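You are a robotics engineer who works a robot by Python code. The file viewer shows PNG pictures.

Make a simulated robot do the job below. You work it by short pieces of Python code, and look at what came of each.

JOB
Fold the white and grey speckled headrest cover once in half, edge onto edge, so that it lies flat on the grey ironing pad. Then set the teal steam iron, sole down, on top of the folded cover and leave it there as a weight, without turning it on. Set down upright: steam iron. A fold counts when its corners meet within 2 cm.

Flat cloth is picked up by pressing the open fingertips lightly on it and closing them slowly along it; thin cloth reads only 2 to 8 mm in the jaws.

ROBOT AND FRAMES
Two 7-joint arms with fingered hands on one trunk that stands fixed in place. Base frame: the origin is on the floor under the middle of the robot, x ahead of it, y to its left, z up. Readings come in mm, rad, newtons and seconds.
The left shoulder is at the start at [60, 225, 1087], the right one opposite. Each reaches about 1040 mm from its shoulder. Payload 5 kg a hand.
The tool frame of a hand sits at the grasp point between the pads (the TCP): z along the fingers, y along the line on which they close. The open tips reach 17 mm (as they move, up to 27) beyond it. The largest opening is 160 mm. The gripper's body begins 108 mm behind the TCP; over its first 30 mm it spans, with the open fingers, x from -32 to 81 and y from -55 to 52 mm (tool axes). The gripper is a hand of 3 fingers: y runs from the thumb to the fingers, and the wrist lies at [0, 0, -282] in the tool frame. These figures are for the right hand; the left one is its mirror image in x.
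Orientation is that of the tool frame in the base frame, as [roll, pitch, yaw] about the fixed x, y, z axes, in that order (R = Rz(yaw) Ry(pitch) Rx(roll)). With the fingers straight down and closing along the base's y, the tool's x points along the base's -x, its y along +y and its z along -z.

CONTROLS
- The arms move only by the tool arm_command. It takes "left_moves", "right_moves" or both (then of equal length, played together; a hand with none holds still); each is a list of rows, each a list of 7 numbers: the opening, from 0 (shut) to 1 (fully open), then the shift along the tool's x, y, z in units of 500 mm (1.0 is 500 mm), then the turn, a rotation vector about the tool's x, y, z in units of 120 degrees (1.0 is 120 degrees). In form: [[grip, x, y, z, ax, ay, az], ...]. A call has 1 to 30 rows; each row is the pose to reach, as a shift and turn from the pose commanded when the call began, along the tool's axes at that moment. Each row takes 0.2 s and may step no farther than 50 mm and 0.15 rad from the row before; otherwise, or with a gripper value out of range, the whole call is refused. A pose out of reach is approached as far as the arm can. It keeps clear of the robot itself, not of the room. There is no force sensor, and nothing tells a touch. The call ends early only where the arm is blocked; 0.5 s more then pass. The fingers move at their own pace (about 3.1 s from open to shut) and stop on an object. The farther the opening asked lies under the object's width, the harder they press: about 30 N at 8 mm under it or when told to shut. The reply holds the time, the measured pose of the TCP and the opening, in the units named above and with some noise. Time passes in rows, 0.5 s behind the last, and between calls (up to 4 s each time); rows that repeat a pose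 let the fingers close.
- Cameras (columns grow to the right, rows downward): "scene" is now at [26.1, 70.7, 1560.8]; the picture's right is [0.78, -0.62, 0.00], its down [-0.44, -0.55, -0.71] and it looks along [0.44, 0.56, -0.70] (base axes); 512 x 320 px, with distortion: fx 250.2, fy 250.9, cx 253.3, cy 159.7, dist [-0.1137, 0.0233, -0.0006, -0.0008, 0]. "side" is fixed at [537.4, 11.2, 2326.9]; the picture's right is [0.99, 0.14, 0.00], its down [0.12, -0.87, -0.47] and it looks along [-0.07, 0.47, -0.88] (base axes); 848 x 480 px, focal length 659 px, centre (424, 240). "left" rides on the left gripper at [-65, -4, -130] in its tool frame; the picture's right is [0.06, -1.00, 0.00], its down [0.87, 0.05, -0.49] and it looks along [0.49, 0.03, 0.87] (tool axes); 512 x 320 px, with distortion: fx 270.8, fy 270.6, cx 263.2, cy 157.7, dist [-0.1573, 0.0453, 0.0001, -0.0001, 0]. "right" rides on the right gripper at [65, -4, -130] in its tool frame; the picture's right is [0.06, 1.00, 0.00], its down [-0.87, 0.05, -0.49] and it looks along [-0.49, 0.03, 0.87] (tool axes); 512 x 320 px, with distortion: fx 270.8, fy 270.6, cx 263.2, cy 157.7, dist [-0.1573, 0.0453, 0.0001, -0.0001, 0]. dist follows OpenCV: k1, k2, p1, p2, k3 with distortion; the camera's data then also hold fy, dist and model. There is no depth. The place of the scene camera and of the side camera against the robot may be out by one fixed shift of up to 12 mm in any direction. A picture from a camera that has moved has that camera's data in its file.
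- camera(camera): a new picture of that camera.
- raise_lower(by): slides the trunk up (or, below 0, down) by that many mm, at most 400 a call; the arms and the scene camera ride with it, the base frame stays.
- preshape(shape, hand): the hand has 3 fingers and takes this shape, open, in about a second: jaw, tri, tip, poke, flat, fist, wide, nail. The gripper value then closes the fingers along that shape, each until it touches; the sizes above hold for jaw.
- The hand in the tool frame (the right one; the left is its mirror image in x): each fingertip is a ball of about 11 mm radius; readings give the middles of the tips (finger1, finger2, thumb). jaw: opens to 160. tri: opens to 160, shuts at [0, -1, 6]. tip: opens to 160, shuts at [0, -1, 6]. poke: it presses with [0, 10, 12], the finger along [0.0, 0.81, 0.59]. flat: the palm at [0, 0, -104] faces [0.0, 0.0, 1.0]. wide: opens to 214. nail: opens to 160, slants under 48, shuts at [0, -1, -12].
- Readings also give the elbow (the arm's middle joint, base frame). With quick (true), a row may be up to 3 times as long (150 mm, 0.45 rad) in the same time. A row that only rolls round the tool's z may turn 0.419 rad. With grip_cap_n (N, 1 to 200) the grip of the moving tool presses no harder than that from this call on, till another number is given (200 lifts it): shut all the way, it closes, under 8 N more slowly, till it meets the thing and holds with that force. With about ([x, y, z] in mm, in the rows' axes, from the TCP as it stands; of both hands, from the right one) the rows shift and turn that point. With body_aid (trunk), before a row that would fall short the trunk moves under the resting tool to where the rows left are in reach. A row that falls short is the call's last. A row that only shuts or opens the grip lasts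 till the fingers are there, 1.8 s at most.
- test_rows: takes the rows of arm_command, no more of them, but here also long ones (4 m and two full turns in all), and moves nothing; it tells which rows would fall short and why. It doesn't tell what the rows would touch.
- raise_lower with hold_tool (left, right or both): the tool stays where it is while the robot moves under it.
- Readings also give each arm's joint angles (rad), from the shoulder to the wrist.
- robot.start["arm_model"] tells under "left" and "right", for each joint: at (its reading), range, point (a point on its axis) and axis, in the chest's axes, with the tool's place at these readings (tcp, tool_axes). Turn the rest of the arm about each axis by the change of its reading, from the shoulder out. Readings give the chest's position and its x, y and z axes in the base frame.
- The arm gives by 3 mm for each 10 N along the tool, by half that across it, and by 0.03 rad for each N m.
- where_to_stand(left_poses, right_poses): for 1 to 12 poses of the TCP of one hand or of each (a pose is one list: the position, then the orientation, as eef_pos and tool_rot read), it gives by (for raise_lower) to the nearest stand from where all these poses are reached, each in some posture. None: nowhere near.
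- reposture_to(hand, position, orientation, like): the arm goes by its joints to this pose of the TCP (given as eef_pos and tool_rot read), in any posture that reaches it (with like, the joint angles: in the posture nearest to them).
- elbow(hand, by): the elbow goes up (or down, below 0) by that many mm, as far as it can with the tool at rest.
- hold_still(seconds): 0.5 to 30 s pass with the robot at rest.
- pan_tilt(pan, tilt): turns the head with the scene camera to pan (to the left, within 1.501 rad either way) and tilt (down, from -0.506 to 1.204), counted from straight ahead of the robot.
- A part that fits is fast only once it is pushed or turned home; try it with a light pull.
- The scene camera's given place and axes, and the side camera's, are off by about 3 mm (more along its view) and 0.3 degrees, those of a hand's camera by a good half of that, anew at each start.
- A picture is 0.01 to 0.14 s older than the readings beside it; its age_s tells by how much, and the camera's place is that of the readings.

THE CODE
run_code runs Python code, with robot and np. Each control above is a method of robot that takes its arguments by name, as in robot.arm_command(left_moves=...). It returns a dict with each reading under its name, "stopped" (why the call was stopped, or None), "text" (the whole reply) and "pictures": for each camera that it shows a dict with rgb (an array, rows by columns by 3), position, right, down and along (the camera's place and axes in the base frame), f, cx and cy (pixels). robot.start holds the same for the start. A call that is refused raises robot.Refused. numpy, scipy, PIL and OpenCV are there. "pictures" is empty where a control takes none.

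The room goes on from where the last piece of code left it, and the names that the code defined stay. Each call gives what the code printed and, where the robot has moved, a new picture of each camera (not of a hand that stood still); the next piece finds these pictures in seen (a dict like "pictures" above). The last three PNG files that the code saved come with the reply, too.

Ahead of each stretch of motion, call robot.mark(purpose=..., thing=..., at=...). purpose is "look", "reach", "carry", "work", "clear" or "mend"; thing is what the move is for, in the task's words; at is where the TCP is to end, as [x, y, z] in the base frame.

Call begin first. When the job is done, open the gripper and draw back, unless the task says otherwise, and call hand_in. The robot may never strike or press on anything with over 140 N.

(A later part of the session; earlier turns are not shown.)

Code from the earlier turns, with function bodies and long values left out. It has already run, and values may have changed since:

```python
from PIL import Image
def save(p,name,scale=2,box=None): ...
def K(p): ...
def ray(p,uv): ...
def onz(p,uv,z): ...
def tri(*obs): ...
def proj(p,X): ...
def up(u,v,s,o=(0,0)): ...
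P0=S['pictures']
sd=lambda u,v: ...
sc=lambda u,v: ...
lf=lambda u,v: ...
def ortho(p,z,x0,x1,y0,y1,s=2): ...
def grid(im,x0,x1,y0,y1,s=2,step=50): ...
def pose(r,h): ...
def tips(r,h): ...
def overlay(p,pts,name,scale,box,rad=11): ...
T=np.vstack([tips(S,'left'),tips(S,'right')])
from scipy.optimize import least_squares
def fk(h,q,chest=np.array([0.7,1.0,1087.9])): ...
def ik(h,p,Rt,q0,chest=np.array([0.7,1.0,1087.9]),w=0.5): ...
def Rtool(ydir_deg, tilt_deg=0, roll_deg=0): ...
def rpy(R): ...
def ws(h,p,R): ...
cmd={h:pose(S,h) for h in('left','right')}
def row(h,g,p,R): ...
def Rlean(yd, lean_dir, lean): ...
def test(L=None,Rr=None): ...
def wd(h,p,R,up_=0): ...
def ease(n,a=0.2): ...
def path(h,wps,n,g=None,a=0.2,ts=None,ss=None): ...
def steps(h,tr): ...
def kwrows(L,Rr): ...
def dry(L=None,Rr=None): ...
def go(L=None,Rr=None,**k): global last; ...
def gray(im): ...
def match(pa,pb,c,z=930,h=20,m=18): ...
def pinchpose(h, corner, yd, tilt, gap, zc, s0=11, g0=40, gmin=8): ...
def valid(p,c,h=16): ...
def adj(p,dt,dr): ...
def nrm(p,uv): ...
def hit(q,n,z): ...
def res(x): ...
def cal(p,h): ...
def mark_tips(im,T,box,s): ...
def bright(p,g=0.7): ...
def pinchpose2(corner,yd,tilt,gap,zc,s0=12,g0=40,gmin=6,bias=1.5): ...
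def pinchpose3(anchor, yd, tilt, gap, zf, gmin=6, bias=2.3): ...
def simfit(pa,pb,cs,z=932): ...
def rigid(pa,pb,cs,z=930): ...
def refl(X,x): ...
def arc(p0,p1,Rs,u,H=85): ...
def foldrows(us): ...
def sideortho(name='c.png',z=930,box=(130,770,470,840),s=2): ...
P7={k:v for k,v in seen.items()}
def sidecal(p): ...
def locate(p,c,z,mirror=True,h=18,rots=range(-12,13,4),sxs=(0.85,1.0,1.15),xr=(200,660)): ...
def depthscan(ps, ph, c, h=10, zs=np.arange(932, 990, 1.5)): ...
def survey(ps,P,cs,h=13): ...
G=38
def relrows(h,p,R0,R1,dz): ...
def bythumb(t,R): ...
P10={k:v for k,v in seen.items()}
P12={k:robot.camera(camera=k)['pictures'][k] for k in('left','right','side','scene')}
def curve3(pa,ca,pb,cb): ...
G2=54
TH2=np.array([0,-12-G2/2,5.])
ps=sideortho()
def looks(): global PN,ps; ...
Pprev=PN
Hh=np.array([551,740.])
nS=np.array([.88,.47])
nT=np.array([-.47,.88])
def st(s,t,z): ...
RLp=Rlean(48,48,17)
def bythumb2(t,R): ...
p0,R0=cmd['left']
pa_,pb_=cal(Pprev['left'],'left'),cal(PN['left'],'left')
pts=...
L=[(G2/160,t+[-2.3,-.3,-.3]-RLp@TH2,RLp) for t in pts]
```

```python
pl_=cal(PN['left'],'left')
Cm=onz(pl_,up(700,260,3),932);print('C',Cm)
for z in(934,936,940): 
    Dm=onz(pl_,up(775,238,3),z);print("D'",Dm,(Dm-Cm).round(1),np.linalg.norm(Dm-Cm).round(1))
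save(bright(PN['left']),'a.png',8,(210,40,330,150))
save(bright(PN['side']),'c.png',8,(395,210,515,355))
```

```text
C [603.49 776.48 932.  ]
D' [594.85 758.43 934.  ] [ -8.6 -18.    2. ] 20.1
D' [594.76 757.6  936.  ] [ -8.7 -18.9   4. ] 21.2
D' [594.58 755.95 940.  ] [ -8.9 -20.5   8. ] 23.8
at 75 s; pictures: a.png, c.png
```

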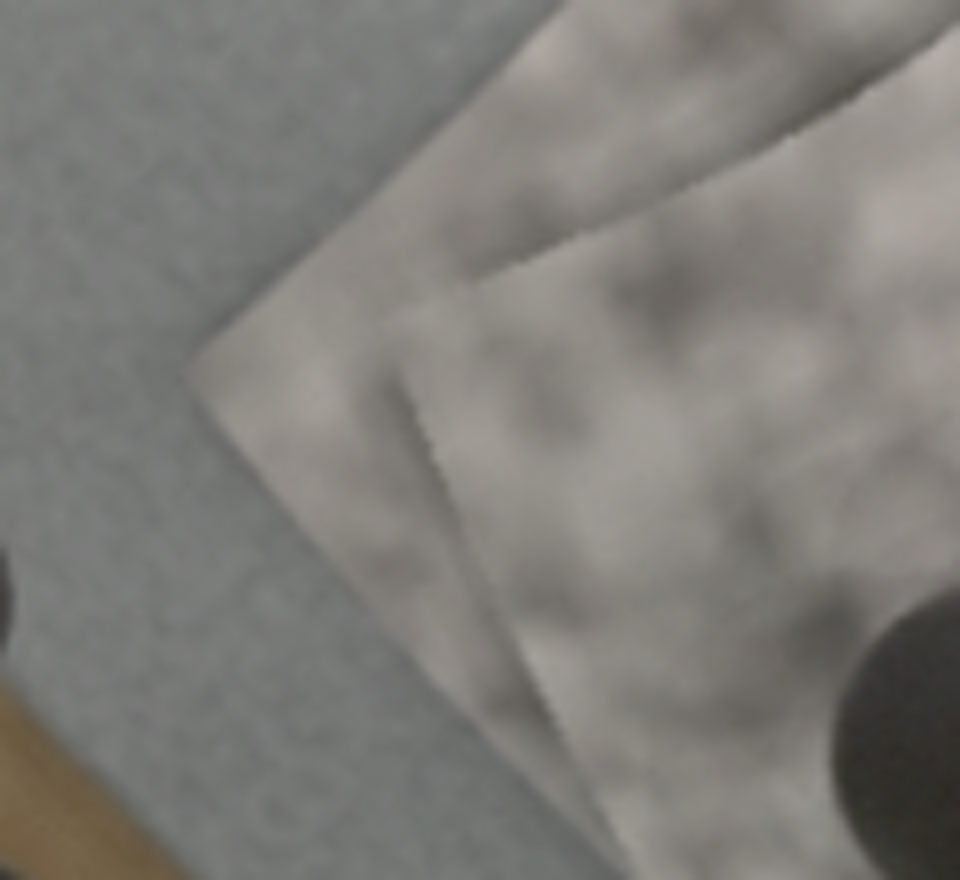

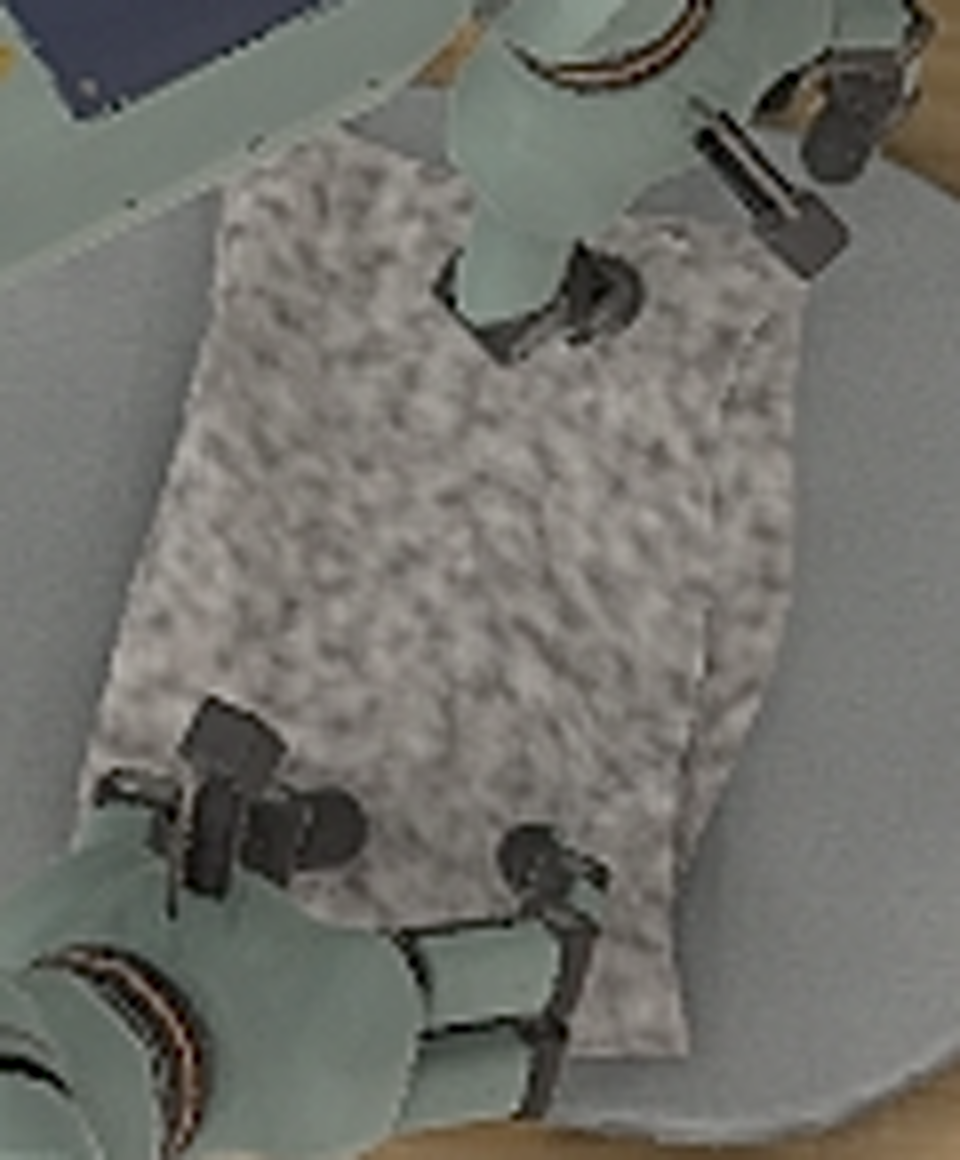

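```python
RLq=Rlean(52,52,14)
t0=np.array([575,738,944.0])
L=path('left',[bythumb2((566,736,958),RLq),bythumb2(t0,RLq)],5,g=G2/160,a=.25)
dd=np.array([4.,14,0])
L2=[(G2/160,bythumb2(t0+dd*f,RLq)[0],RLq) for f in(0,.2,.4,.6,.8,1)]
print([round(wd('left',*t[1:])) for t in L+L2])
robot.mark(purpose='work',thing='headrest cover',at=L2[-1][1].round().tolist())
r=go(L+L2,None)
looks()
```

```text
[680, 694, 705, 708, 709, 709, 712, 714, 717, 719, 722]
left pos [603.  781.4 958.3] err [1.45 0.53 0.01] rot err deg [-0.17 -0.15  0.21] gap 54.2
   tips tool [[-15.2, 37.5, 7.2], [14.8, 37.5, 7.5], [-0.3, -39.9, 5.0]] 
   tips base [[638.4, 802.2, 960.4], [614.7, 820.7, 960.0], [580.3, 751.5, 943.8]] elbow [325.5, 465.1, 1276.7] q [0.482, 0.794, -0.555, 0.815, -0.216, 1.297, -0.302]
stopped None t 78.0 chest [0.6, -0.7, 1088.9]
at 78 s; pictures: scene, left, side, c.png, a.png, b.png
```

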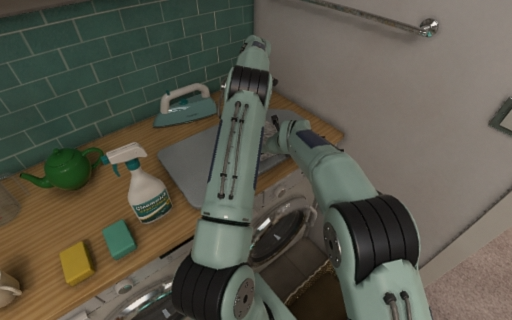

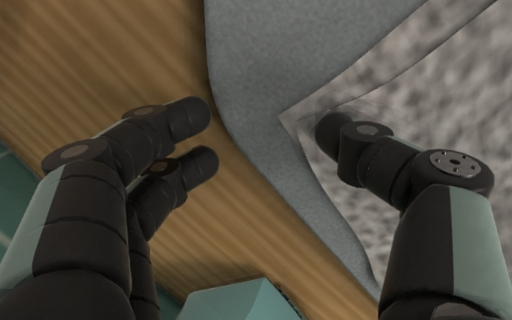

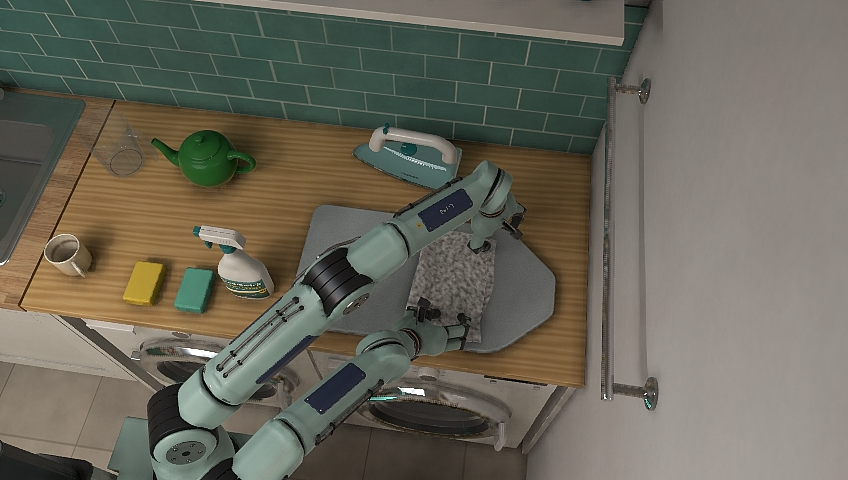

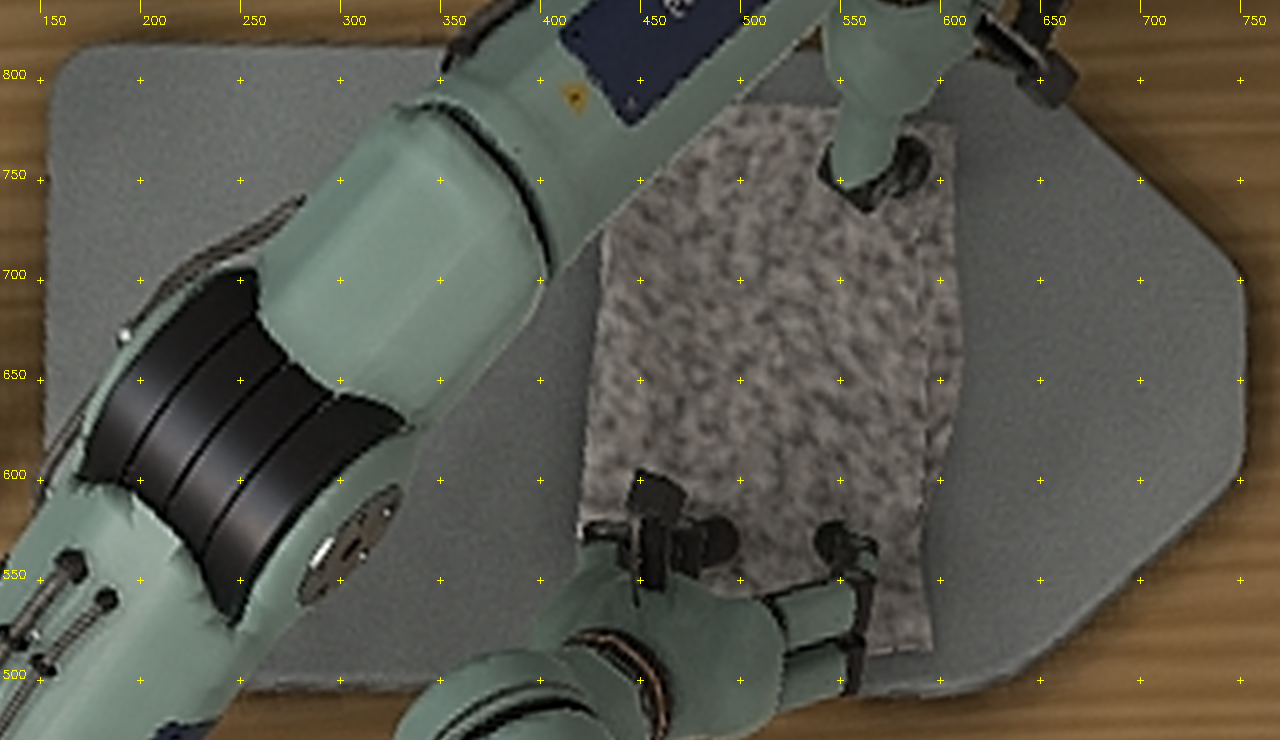

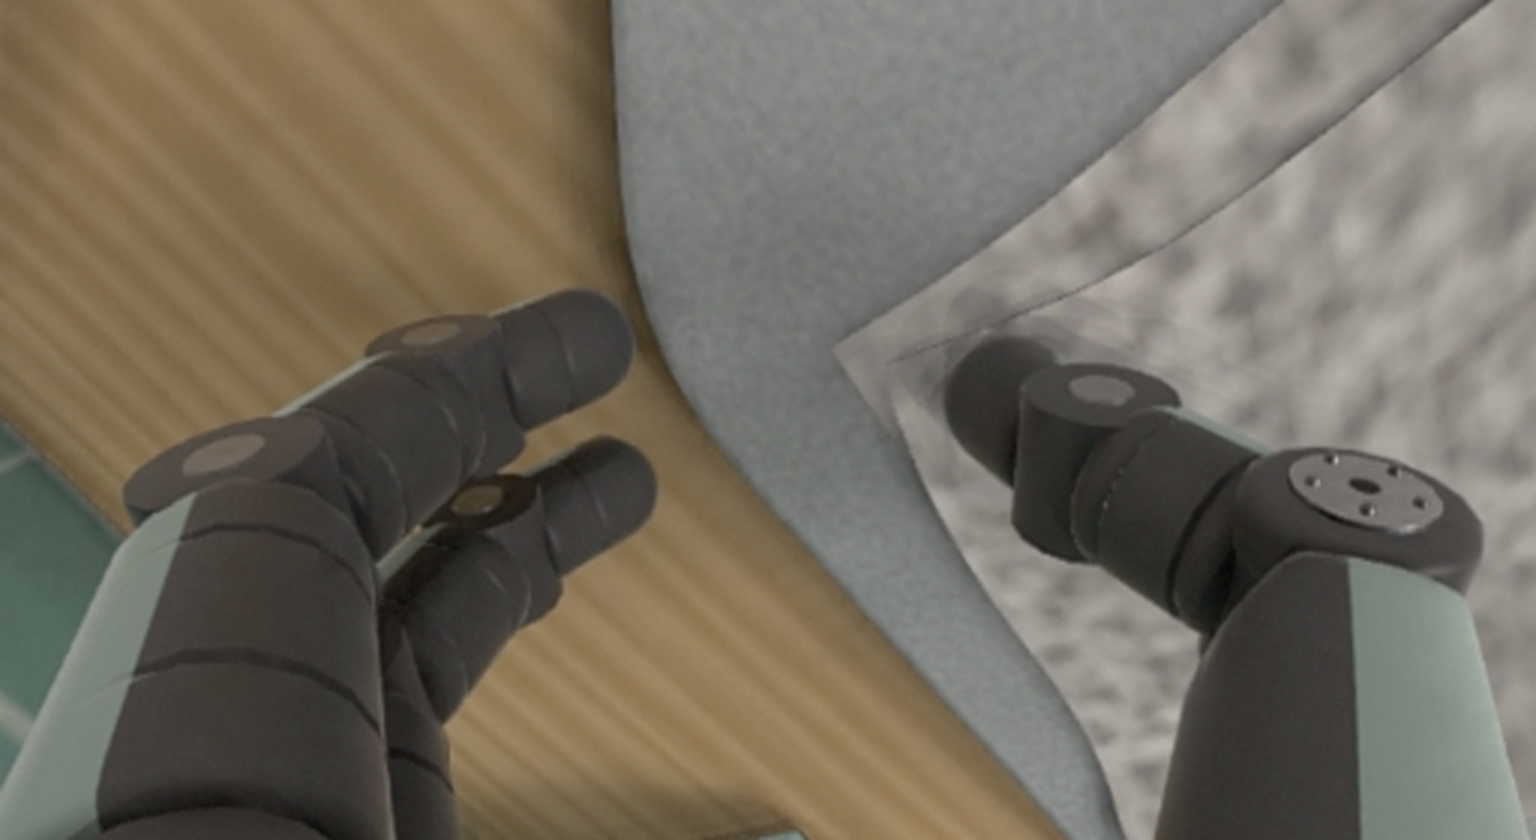

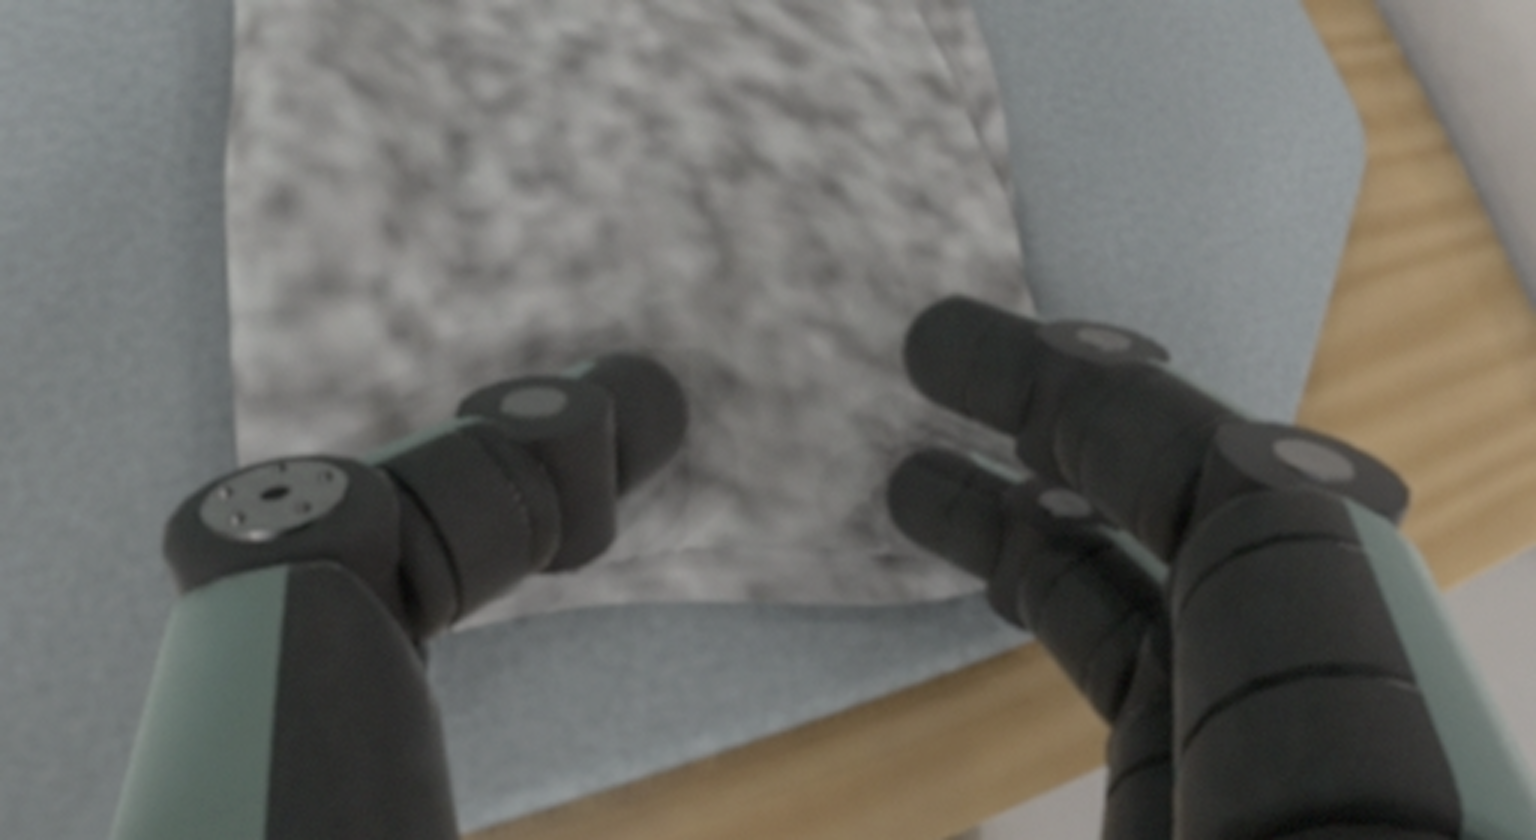

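```python
pl_=cal(PN['left'],'left')
Cm=onz(pl_,up(833,350,3),932);Dm=onz(pl_,up(888,365,3),935);print('held: C',Cm,"D'",Dm,np.linalg.norm(Dm-Cm).round(1))
p0,R0=cmd['left'];p1,R1=cmd['right']
L=path('left',[(p0+[-2,-2,14],R0),(p0+[-22,-10,50],R0)],6,g=G2/160,a=.3)
Rr=path('right',[(p1+[0,-1,14],R1),(p1+[40,-25,50],R1)],6,g=G/160,a=.3)
robot.mark(purpose='clear',thing='headrest cover',at=L[-1][1].round().tolist())
r=go(L,Rr)
looks()
```

```text
held: C [602.92 777.06 932.  ] D' [594.4  768.77 935.  ] 12.3
left pos [ 582.6  771.7 1009.2] err [3.05 0.83 0.91] rot err deg [ 0.03 -0.17  0.21] gap 53.2
   tips tool [[-15.2, 37.5, 7.2], [14.8, 37.5, 7.5], [-0.1, -38.4, 5.1]] 
   tips base [[618.0, 792.5, 1011.4], [594.3, 811.0, 1011.1], [560.6, 743.2, 994.9]] elbow [303.8, 453.8, 1313.1] q [0.431, 0.684, -0.578, 0.899, -0.258, 1.328, -0.316]
right pos [ 553.   526.8 1003. ] err [-0.07  0.67 -1.15] rot err deg [-0.04  0.08 -0.15] gap 36.5
   tips tool [[14.6, 28.1, 7.4], [-14.8, 29.2, 6.0], [-0.8, -30.7, 6.0]] 
   tips base [[583.6, 532.0, 1012.8], [580.0, 509.6, 994.0], [526.9, 540.5, 992.6]] elbow [254.2, 67.5, 1282.5] q [-1.077, 1.271, -0.22, 0.937, -0.031, 0.525, 1.065]
stopped None t 79.8 chest [0.9, -0.5, 1088.9]
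at 80 s; pictures: scene, right, left, side, c.png, a.png, b.png
```

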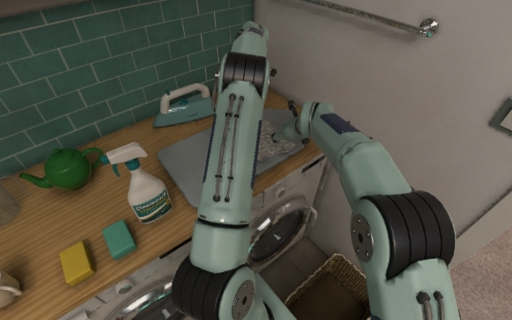

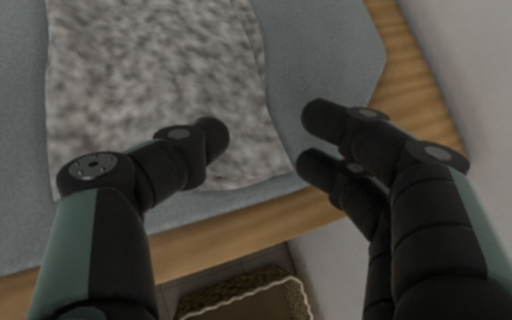

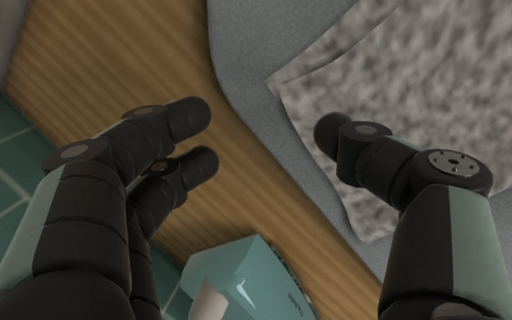

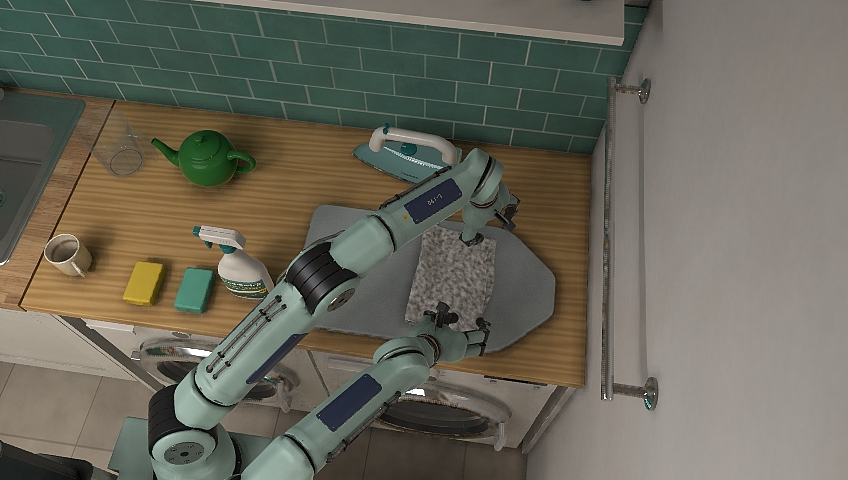

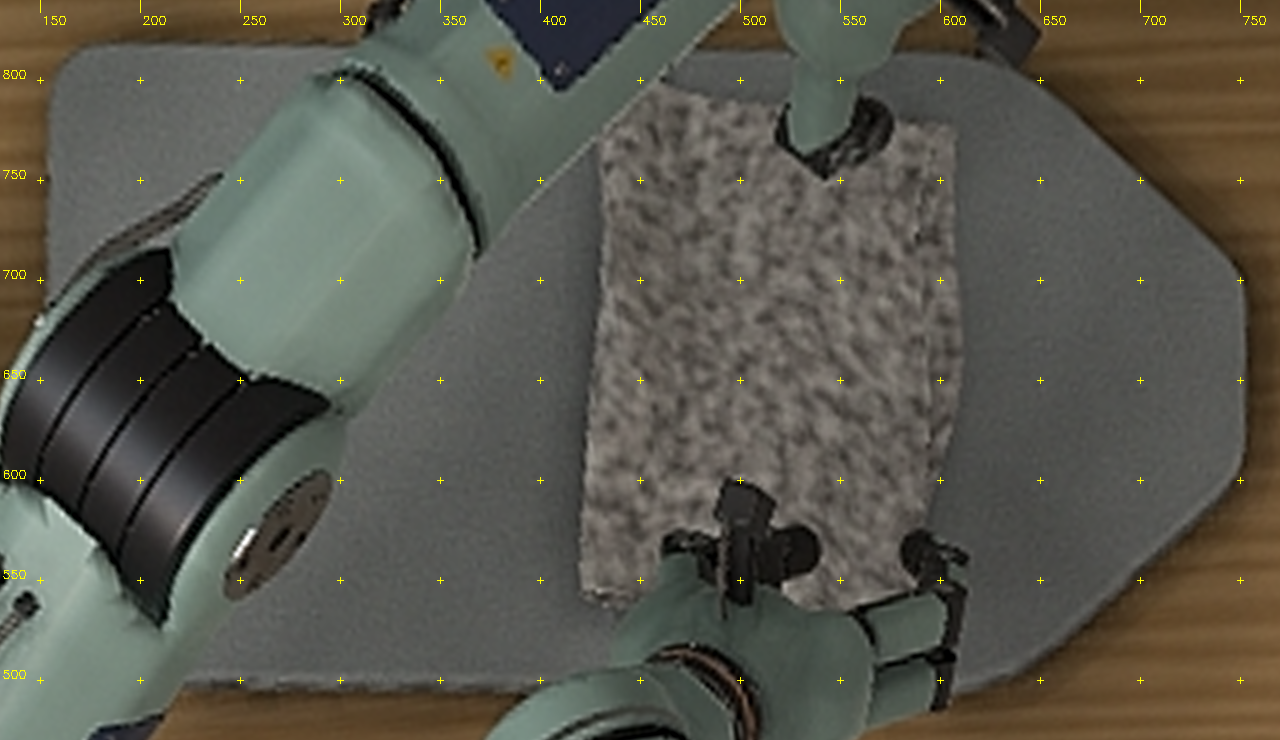

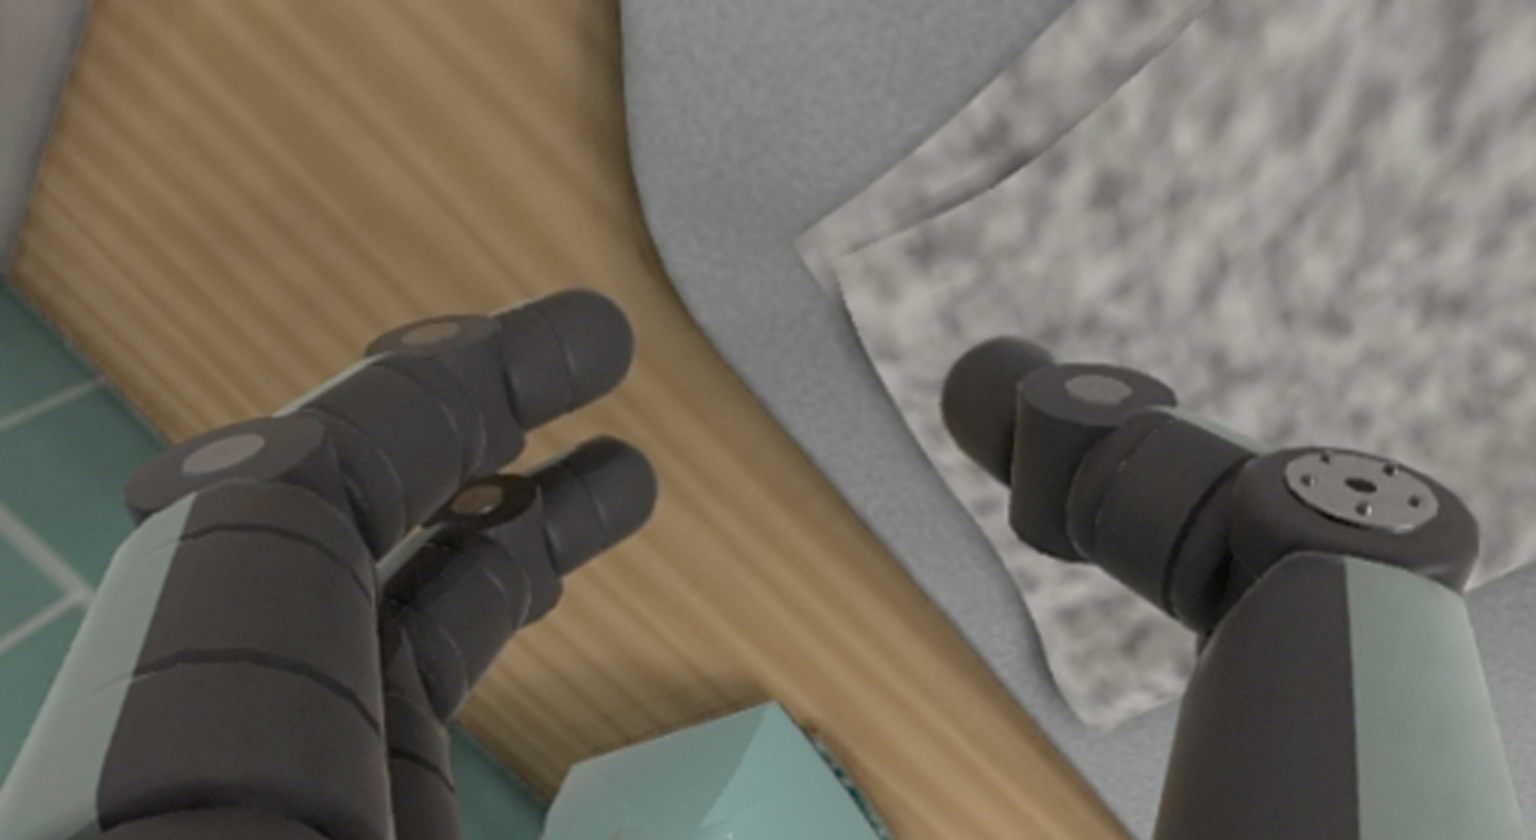

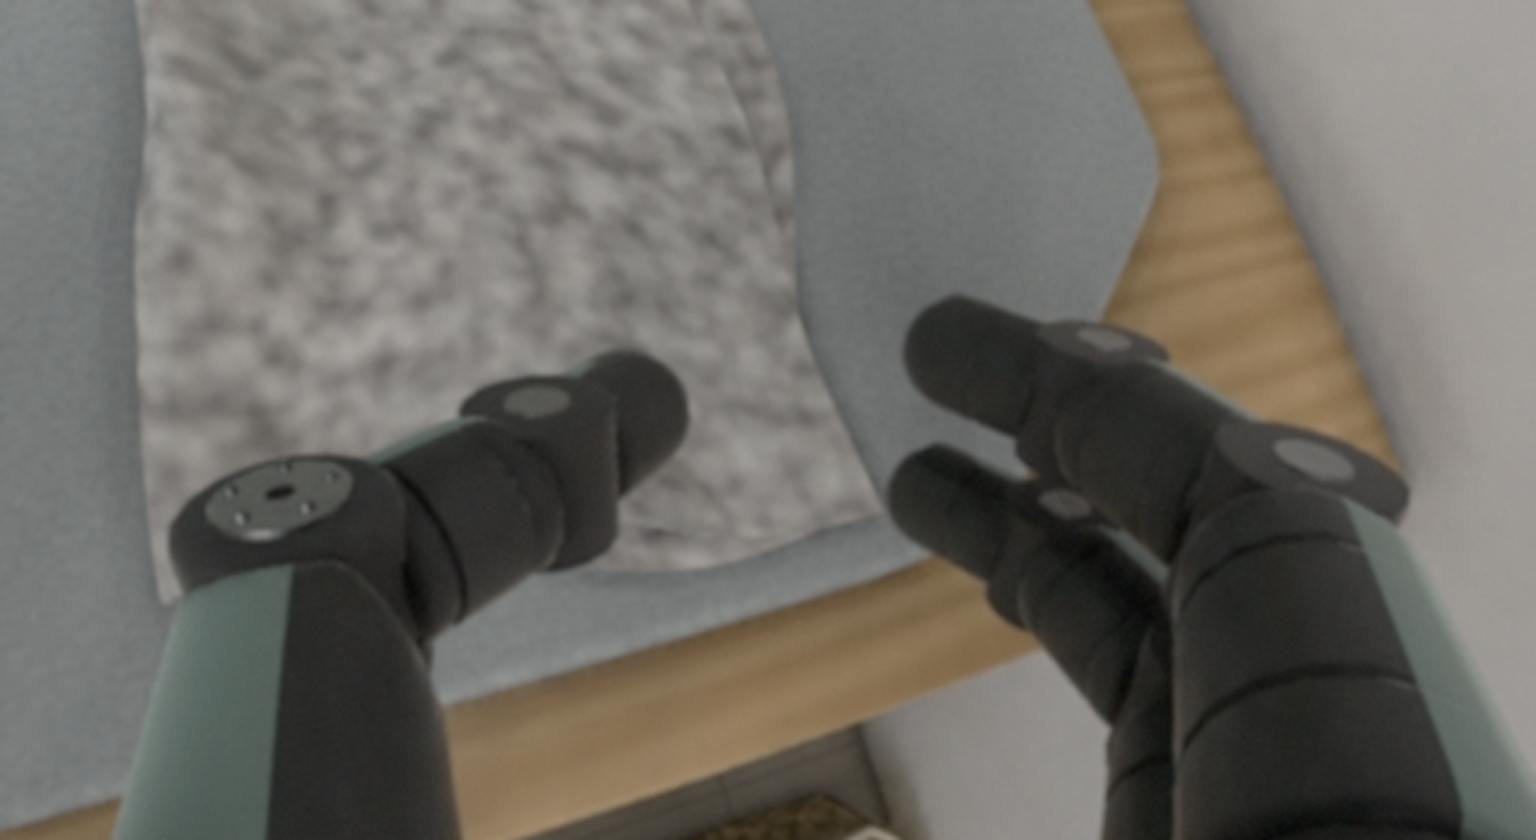

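```python
pl_=cal(PN['left'],'left');pr_=cal(PN['right'],'right')
Cm=onz(pl_,up(795,243,3),932);Dm=onz(pl_,up(835,260,3),935);print('C',Cm,"D'",Dm,np.linalg.norm(Dm-Cm).round(1))
print("A'",onz(pr_,up(887,512,3),934))
b=(490,630,490,600)
i1=grid(ortho(bright(cal(P12['right'],'right')),932,*b,s=5),*b,s=5,step=20);i2=grid(ortho(bright(pr_),932,*b,s=5),*b,s=5,step=20)
Image.fromarray(np.hstack([i1,i2])).save('a.png')
save(bright(P0['side'],.8),'b.png',9,(345,110,475,200))
save(bright(P7['scene'],.7),'c.png',14,(145,72,230,135))
```

```text
C [603.83 776.69 932.  ] D' [594.24 770.26 935.  ] 11.9
A' [595.26 514.27 934.  ]
at 80 s; pictures: a.png, b.png, c.png
```

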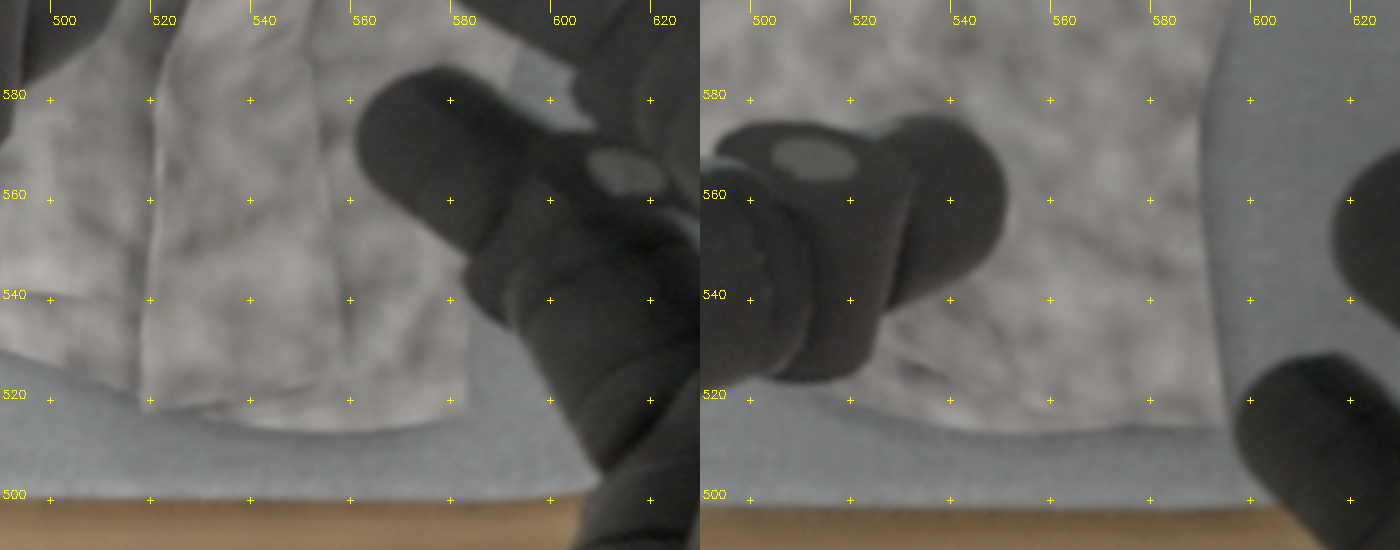

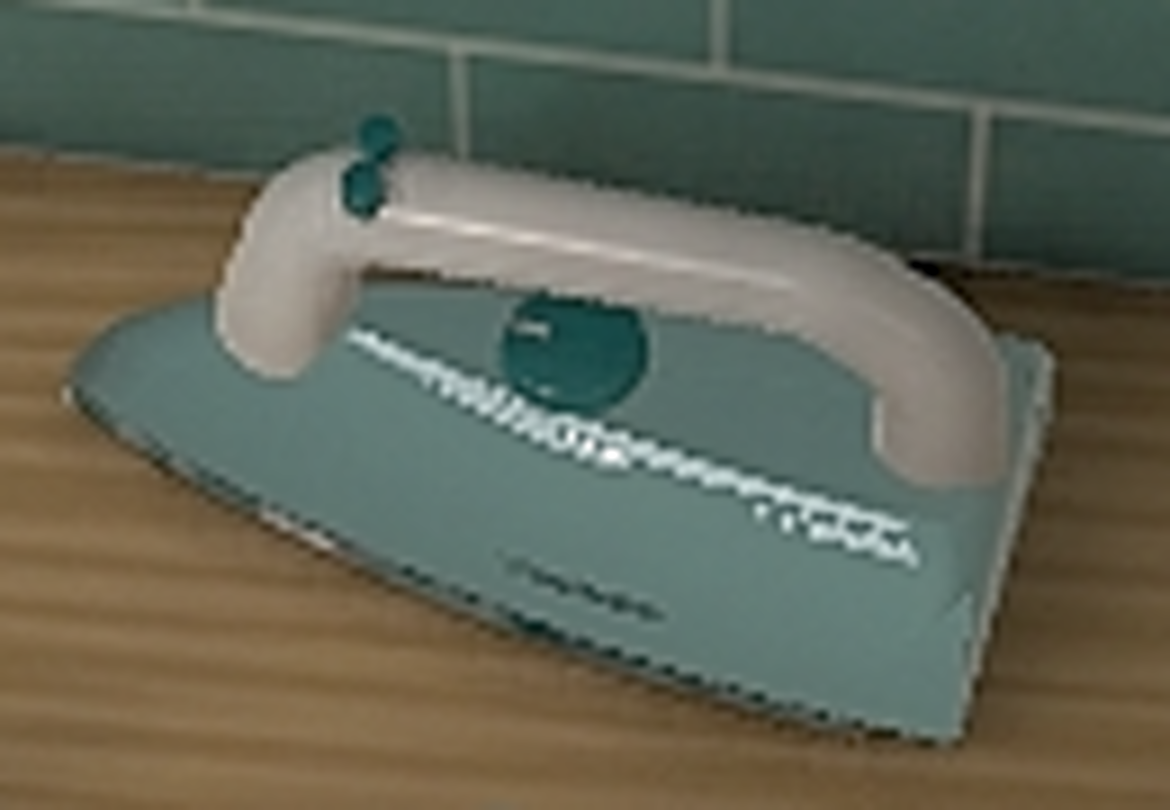

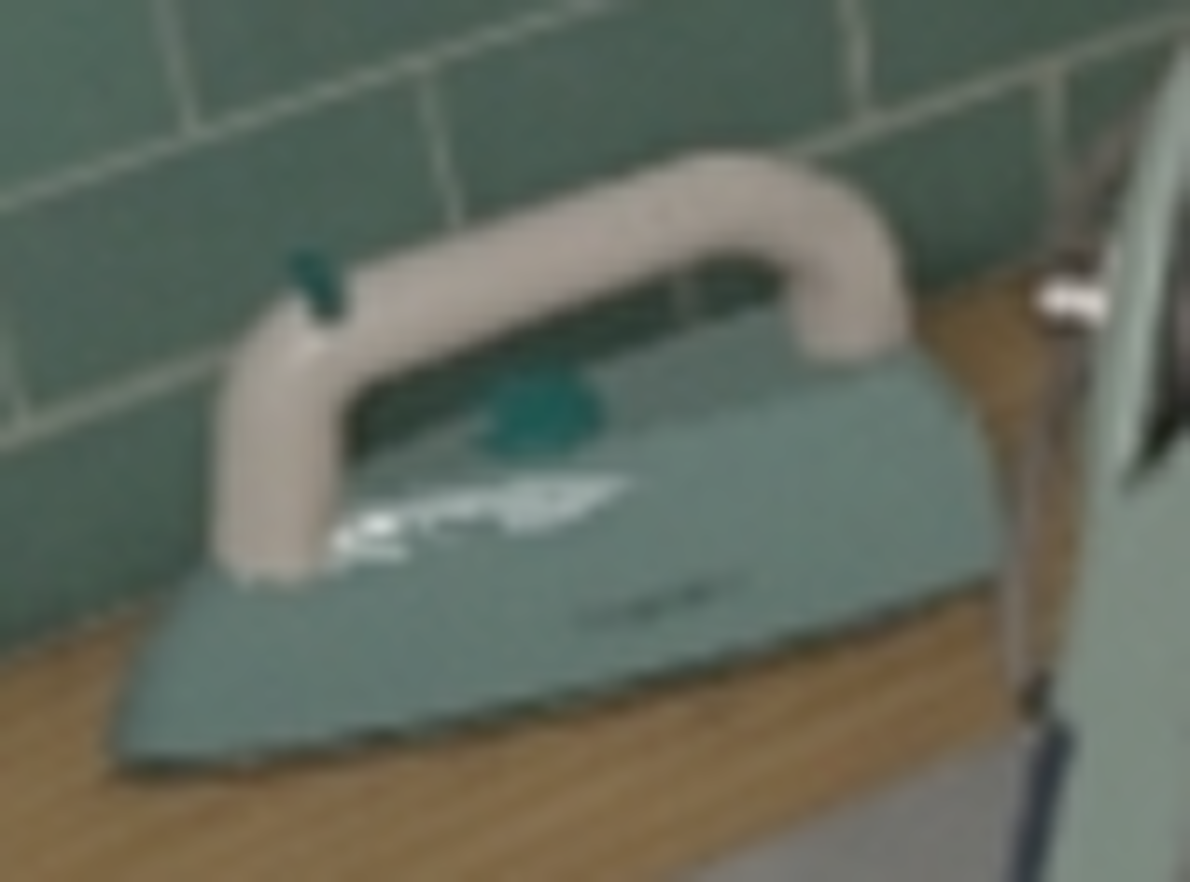

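```python
def calib(p,obs):
    def f(x):
        q=adj(p,x[:3],x[3:]/1000);return np.r_[np.concatenate([(proj(q,X)[0]-np.array(uv))/.5 for X,uv in obs]),x[:3]/7,x[3:]/5]
    s=least_squares(f,np.zeros(6));print(s.x,np.abs(s.fun[:-6]).max()*.5);return s.x
o5=lambda u,v:up(u,v,5,(240,0))
xs=calib(P0['scene'],[((241,521,932),up(650,568,3)),((600,519.5,932),up(889,434,3)),((618,782,932),up(775,337,3)),(T[0],o5(133,424)),(T[1],o5(90,440)),(T[2],o5(371,590)),(T[3],o5(905,875))])
xd=calib(P0['side'],[((241,521,932),sd(219,877)[1]),((600,519.5,932),sd(853,963)[1]),((616,782,932),sd(923,556)[1]),((258,780.5,932),(354.3,220.5)),(T[2],up(395,1045,6,(320,190)))])
SC=lambda p:adj(p,xs[:3],xs[3:]/1000);SD=lambda p:adj(p,xd[:3],xd[3:]/1000)
a=lambda u,v:(SD(P0['side']),up(u,v,9,(345,110)));c=lambda u,v:(SC(P7['scene']),up(u,v,14,(145,72)))
for n,pa_,pb_ in [('nose',a(66,395),c(108,765)),('heel near',a(962,742),c(1003,575)),('btn near',a(363,182),c(328,295)),('btn far',a(378,132),c(305,262)),('dial',a(575,345),c(545,405)),('front foot',a(280,325),c(277,545)),('rear foot',a(943,440),c(848,325))]:
    print(n,tri(pa_,pb_))
# handle axis as the cut of the two planes through its middle lines
def plane(p1,p2):
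    o,v1=ray(*p1);_,v2=ray(*p2);n=np.cross(v1,v2);n/=np.linalg.norm(n);return n,n@o
n1,d1=plane(a(450,218),a(770,272));n2,d2=plane(c(430,300),c(690,213))
for x in(300,350,400): print(np.linalg.solve(np.array([n1,n2,[1,0,0]]),[d1,d2,x]))
print('handle dia side',(330-217)/9*np.cos(np.radians(9))*1570/659.4)
print('wall y',onz(SD(P0['side']),up(700,233,9,(345,110)),920),onz(SD(P0['side']),up(100,160,9,(345,110)),920))
```

```text
[-2.16  7.33 -0.38 -0.32  5.74 -5.08] 1.2538634159776052
[ 5.21 -8.95  1.7  -4.98 -1.46 -0.21] 0.6650365562636011
nose (array([211.7, 982.4, 923.2]), [1.4, 1.4])
heel near (array([482. , 906.1, 916.6]), [1.0, 1.0])
btn near (array([ 308.4,  972.4, 1051.9]), [0.2, 0.2])
btn far (array([ 309.5,  987.6, 1055.1]), [0.6, 0.6])
dial (array([364.9, 968.2, 995.3]), [0.1, 0.1])
front foot (array([278.5, 978.8, 975.3]), [1.5, 1.5])
rear foot (array([466.8, 958.3, 988.5]), [2.6, 2.6])
[ 300.    976.61 1037.56]
[ 350.   972.4 1039. ]
[ 400.    968.18 1040.44]
handle dia side 29.526132933135074
wall y [ 385.15 1066.45  920.  ] [ 205.86 1067.79  920.  ]
at 80 s; pictures: none, as the robot has not moved
```

```python
hc=np.array([375,970.3,1039.7])
Rg=Rlean(85.2,76,23)
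pg=hc+4*Rg[:,2]
ppre=pg-58*Rg[:,2]
GI=60/160
print(pg,ppre,wd('left',pg,Rg),wd('left',ppre,Rg),'wrist',ppre-282*Rg[:,2])
L=path('left',[((505,815,1075),Rlean(62,60,19)),((410,905,1108),Rlean(80,73,23)),(ppre,Rg)],14,g=GI,a=.25)
Rr=path('right',[((555,430,1060),Rlean(5,62,36)),((530,200,1130),Rlean(45,60,10))],14,g=G/160,a=.25)
for a_ in L: print(a_[1].round(),(a_[1]-282*a_[2][:,2]).round(),round(wd('left',*a_[1:])))
dry(L,Rr)
o=survey(ps,PN,[(436,560),(436,600),(450,600),(440,640),(455,640),(445,680),(460,680),(470,600)],h=11)
```

```text
[ 375.38  971.82 1036.02] [ 369.9   949.83 1089.41] 731.2269686945018 727.2920252422396 wrist [ 343.24  842.91 1348.99]
[ 577.  772. 1011.] [ 535.  718. 1284.] 711
[ 568.  777. 1019.] [ 525.  719. 1292.] 708
[ 554.  784. 1033.] [ 510.  722. 1304.] 703
[ 535.  795. 1051.] [ 489.  726. 1320.] 699
[ 515.  808. 1068.] [ 469.  732. 1335.] 696
[ 494.  823. 1083.] [ 449.  740. 1348.] 695
[ 473.  841. 1095.] [ 430.  751. 1359.] 697
[ 453.  861. 1104.] [ 413.  764. 1366.] 701
[ 432.  881. 1109.] [ 396.  780. 1369.] 706
[ 412.  902. 1108.] [ 380.  797. 1368.] 712
[ 393.  923. 1102.] [ 364.  817. 1362.] 719
[ 380.  938. 1096.] [ 352.  831. 1355.] 723
[ 372.  947. 1091.] [ 345.  840. 1351.] 726
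[ 370.  950. 1089.] [ 343.  843. 1349.] 727
L steps (np.float64(30.1), 0.075)
R steps (np.float64(34.3), 0.116)
every row is in reach
left fingertips at the last pose, as now bent (base frame): [[390.0, 986.0, 1100.0], [360.0, 989.0, 1098.0], [370.0, 916.0, 1071.0]]
right fingertips at the last pose, as now bent (base frame): [[540.0, 231.0, 1128.0], [561.0, 209.0, 1128.0], [509.0, 178.0, 1119.0]]
(436, 560) ncc 0.33 [436.1 559.2 951.5] flat (0.84, array([409.5, 561. ]), -8, 1.0) sum 845.6 dy -1.8
(436, 600) ncc 0.98 [436.3 597.9 954.5] flat (0.89, array([414., 601.]), -8, 1.0) sum 850.3 dy -3.1
(450, 600) ncc 0.97 [450.2 598.6 953. ] flat (0.92, array([400.5, 604. ]), -12, 1.0) sum 850.7 dy -5.4
(440, 640) ncc 0.9 [439.8 641.2 947. ] flat (0.89, array([414. , 640.5]), -4, 1.0) sum 853.8 dy 0.7
(455, 640) ncc 0.92 [455.3 637.8 954.5] flat (0.88, array([398.5, 643.5]), -8, 1.15) sum 853.8 dy -5.7
(445, 680) ncc 0.93 [444.9 680.5 948.5] flat (0.79, array([410.5, 681. ]), -4, 1.15) sum 855.4 dy -0.5
(460, 680) ncc 0.92 [459.2 686.4 936.5] flat (0.92, array([395. , 686.5]), -12, 1.15) sum 854.2 dy -0.1
(470, 600) ncc 0.98 [469.1 606.9 933.5] flat (0.96, array([378.5, 608.5]), -4, 1.0) sum 847.6 dy -1.6
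at 80 s; pictures: scene, side
```

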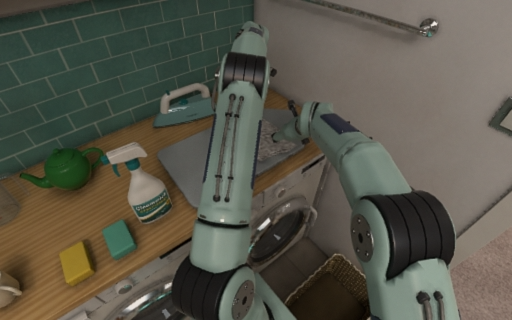

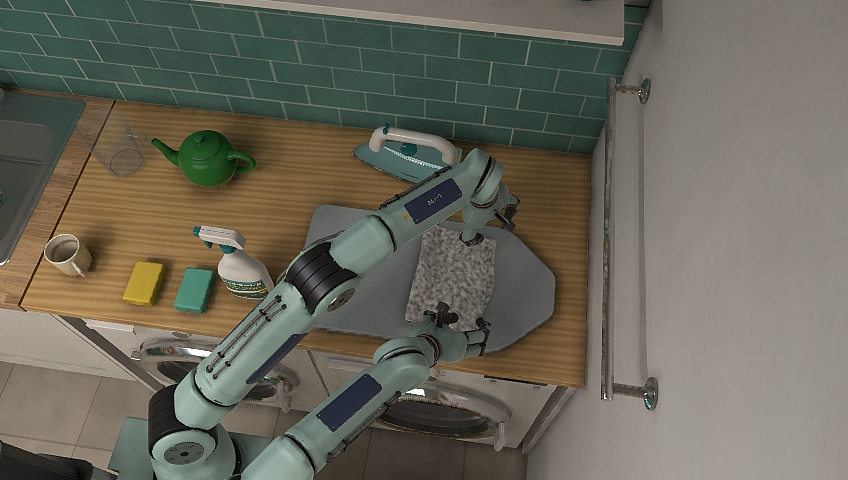

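```python
robot.mark(purpose='reach',thing='steam iron',at=ppre.round().tolist())
r=go(L,Rr)
ps=sideortho()
pl_=cal(robot.camera(camera='left')['pictures']['left'],'left')
hp=[np.array([x,976.6-(x-300)*.0843,1037.6+(x-300)*.029]) for x in(310,340,375,400,420)]
overlay(bright(pl_),hp,'a.png',3,(0,0,512,320),rad=15.5);
```

```text
left pos [ 370.2  950.1 1089.8] err [0.3  0.27 0.39] rot err deg [ 0.16 -0.04 -0.12] gap 59.2
   tips tool [[-15.1, 39.8, 7.1], [15.2, 40.2, 6.9], [0.3, -41.9, 4.7]] 
   tips base [[388.5, 987.9, 1099.7], [358.4, 991.2, 1098.1], [367.6, 913.4, 1069.2]] elbow [223.3, 509.1, 1322.9] q [0.75, 0.583, -0.693, 0.782, -0.141, 1.339, -0.14]
right pos [ 529.   199.3 1129.7] err [-1.  -0.7 -0.3] rot err deg [-0.    0.01 -0.11] gap 36.5
   tips tool [[14.6, 28.1, 7.4], [-14.8, 29.2, 6.0], [-0.8, -30.7, 6.0]] 
   tips base [[539.0, 230.2, 1127.8], [560.5, 210.0, 1128.0], [508.6, 178.4, 1118.6]] elbow [262.9, -103.8, 1412.0] q [-0.843, 0.756, -0.059, 1.201, -0.607, 1.508, -0.382]
stopped None t 83.0 chest [0.6, -0.5, 1089.0]
at 83 s; pictures: scene, right, left, side, c.png, a.png
```

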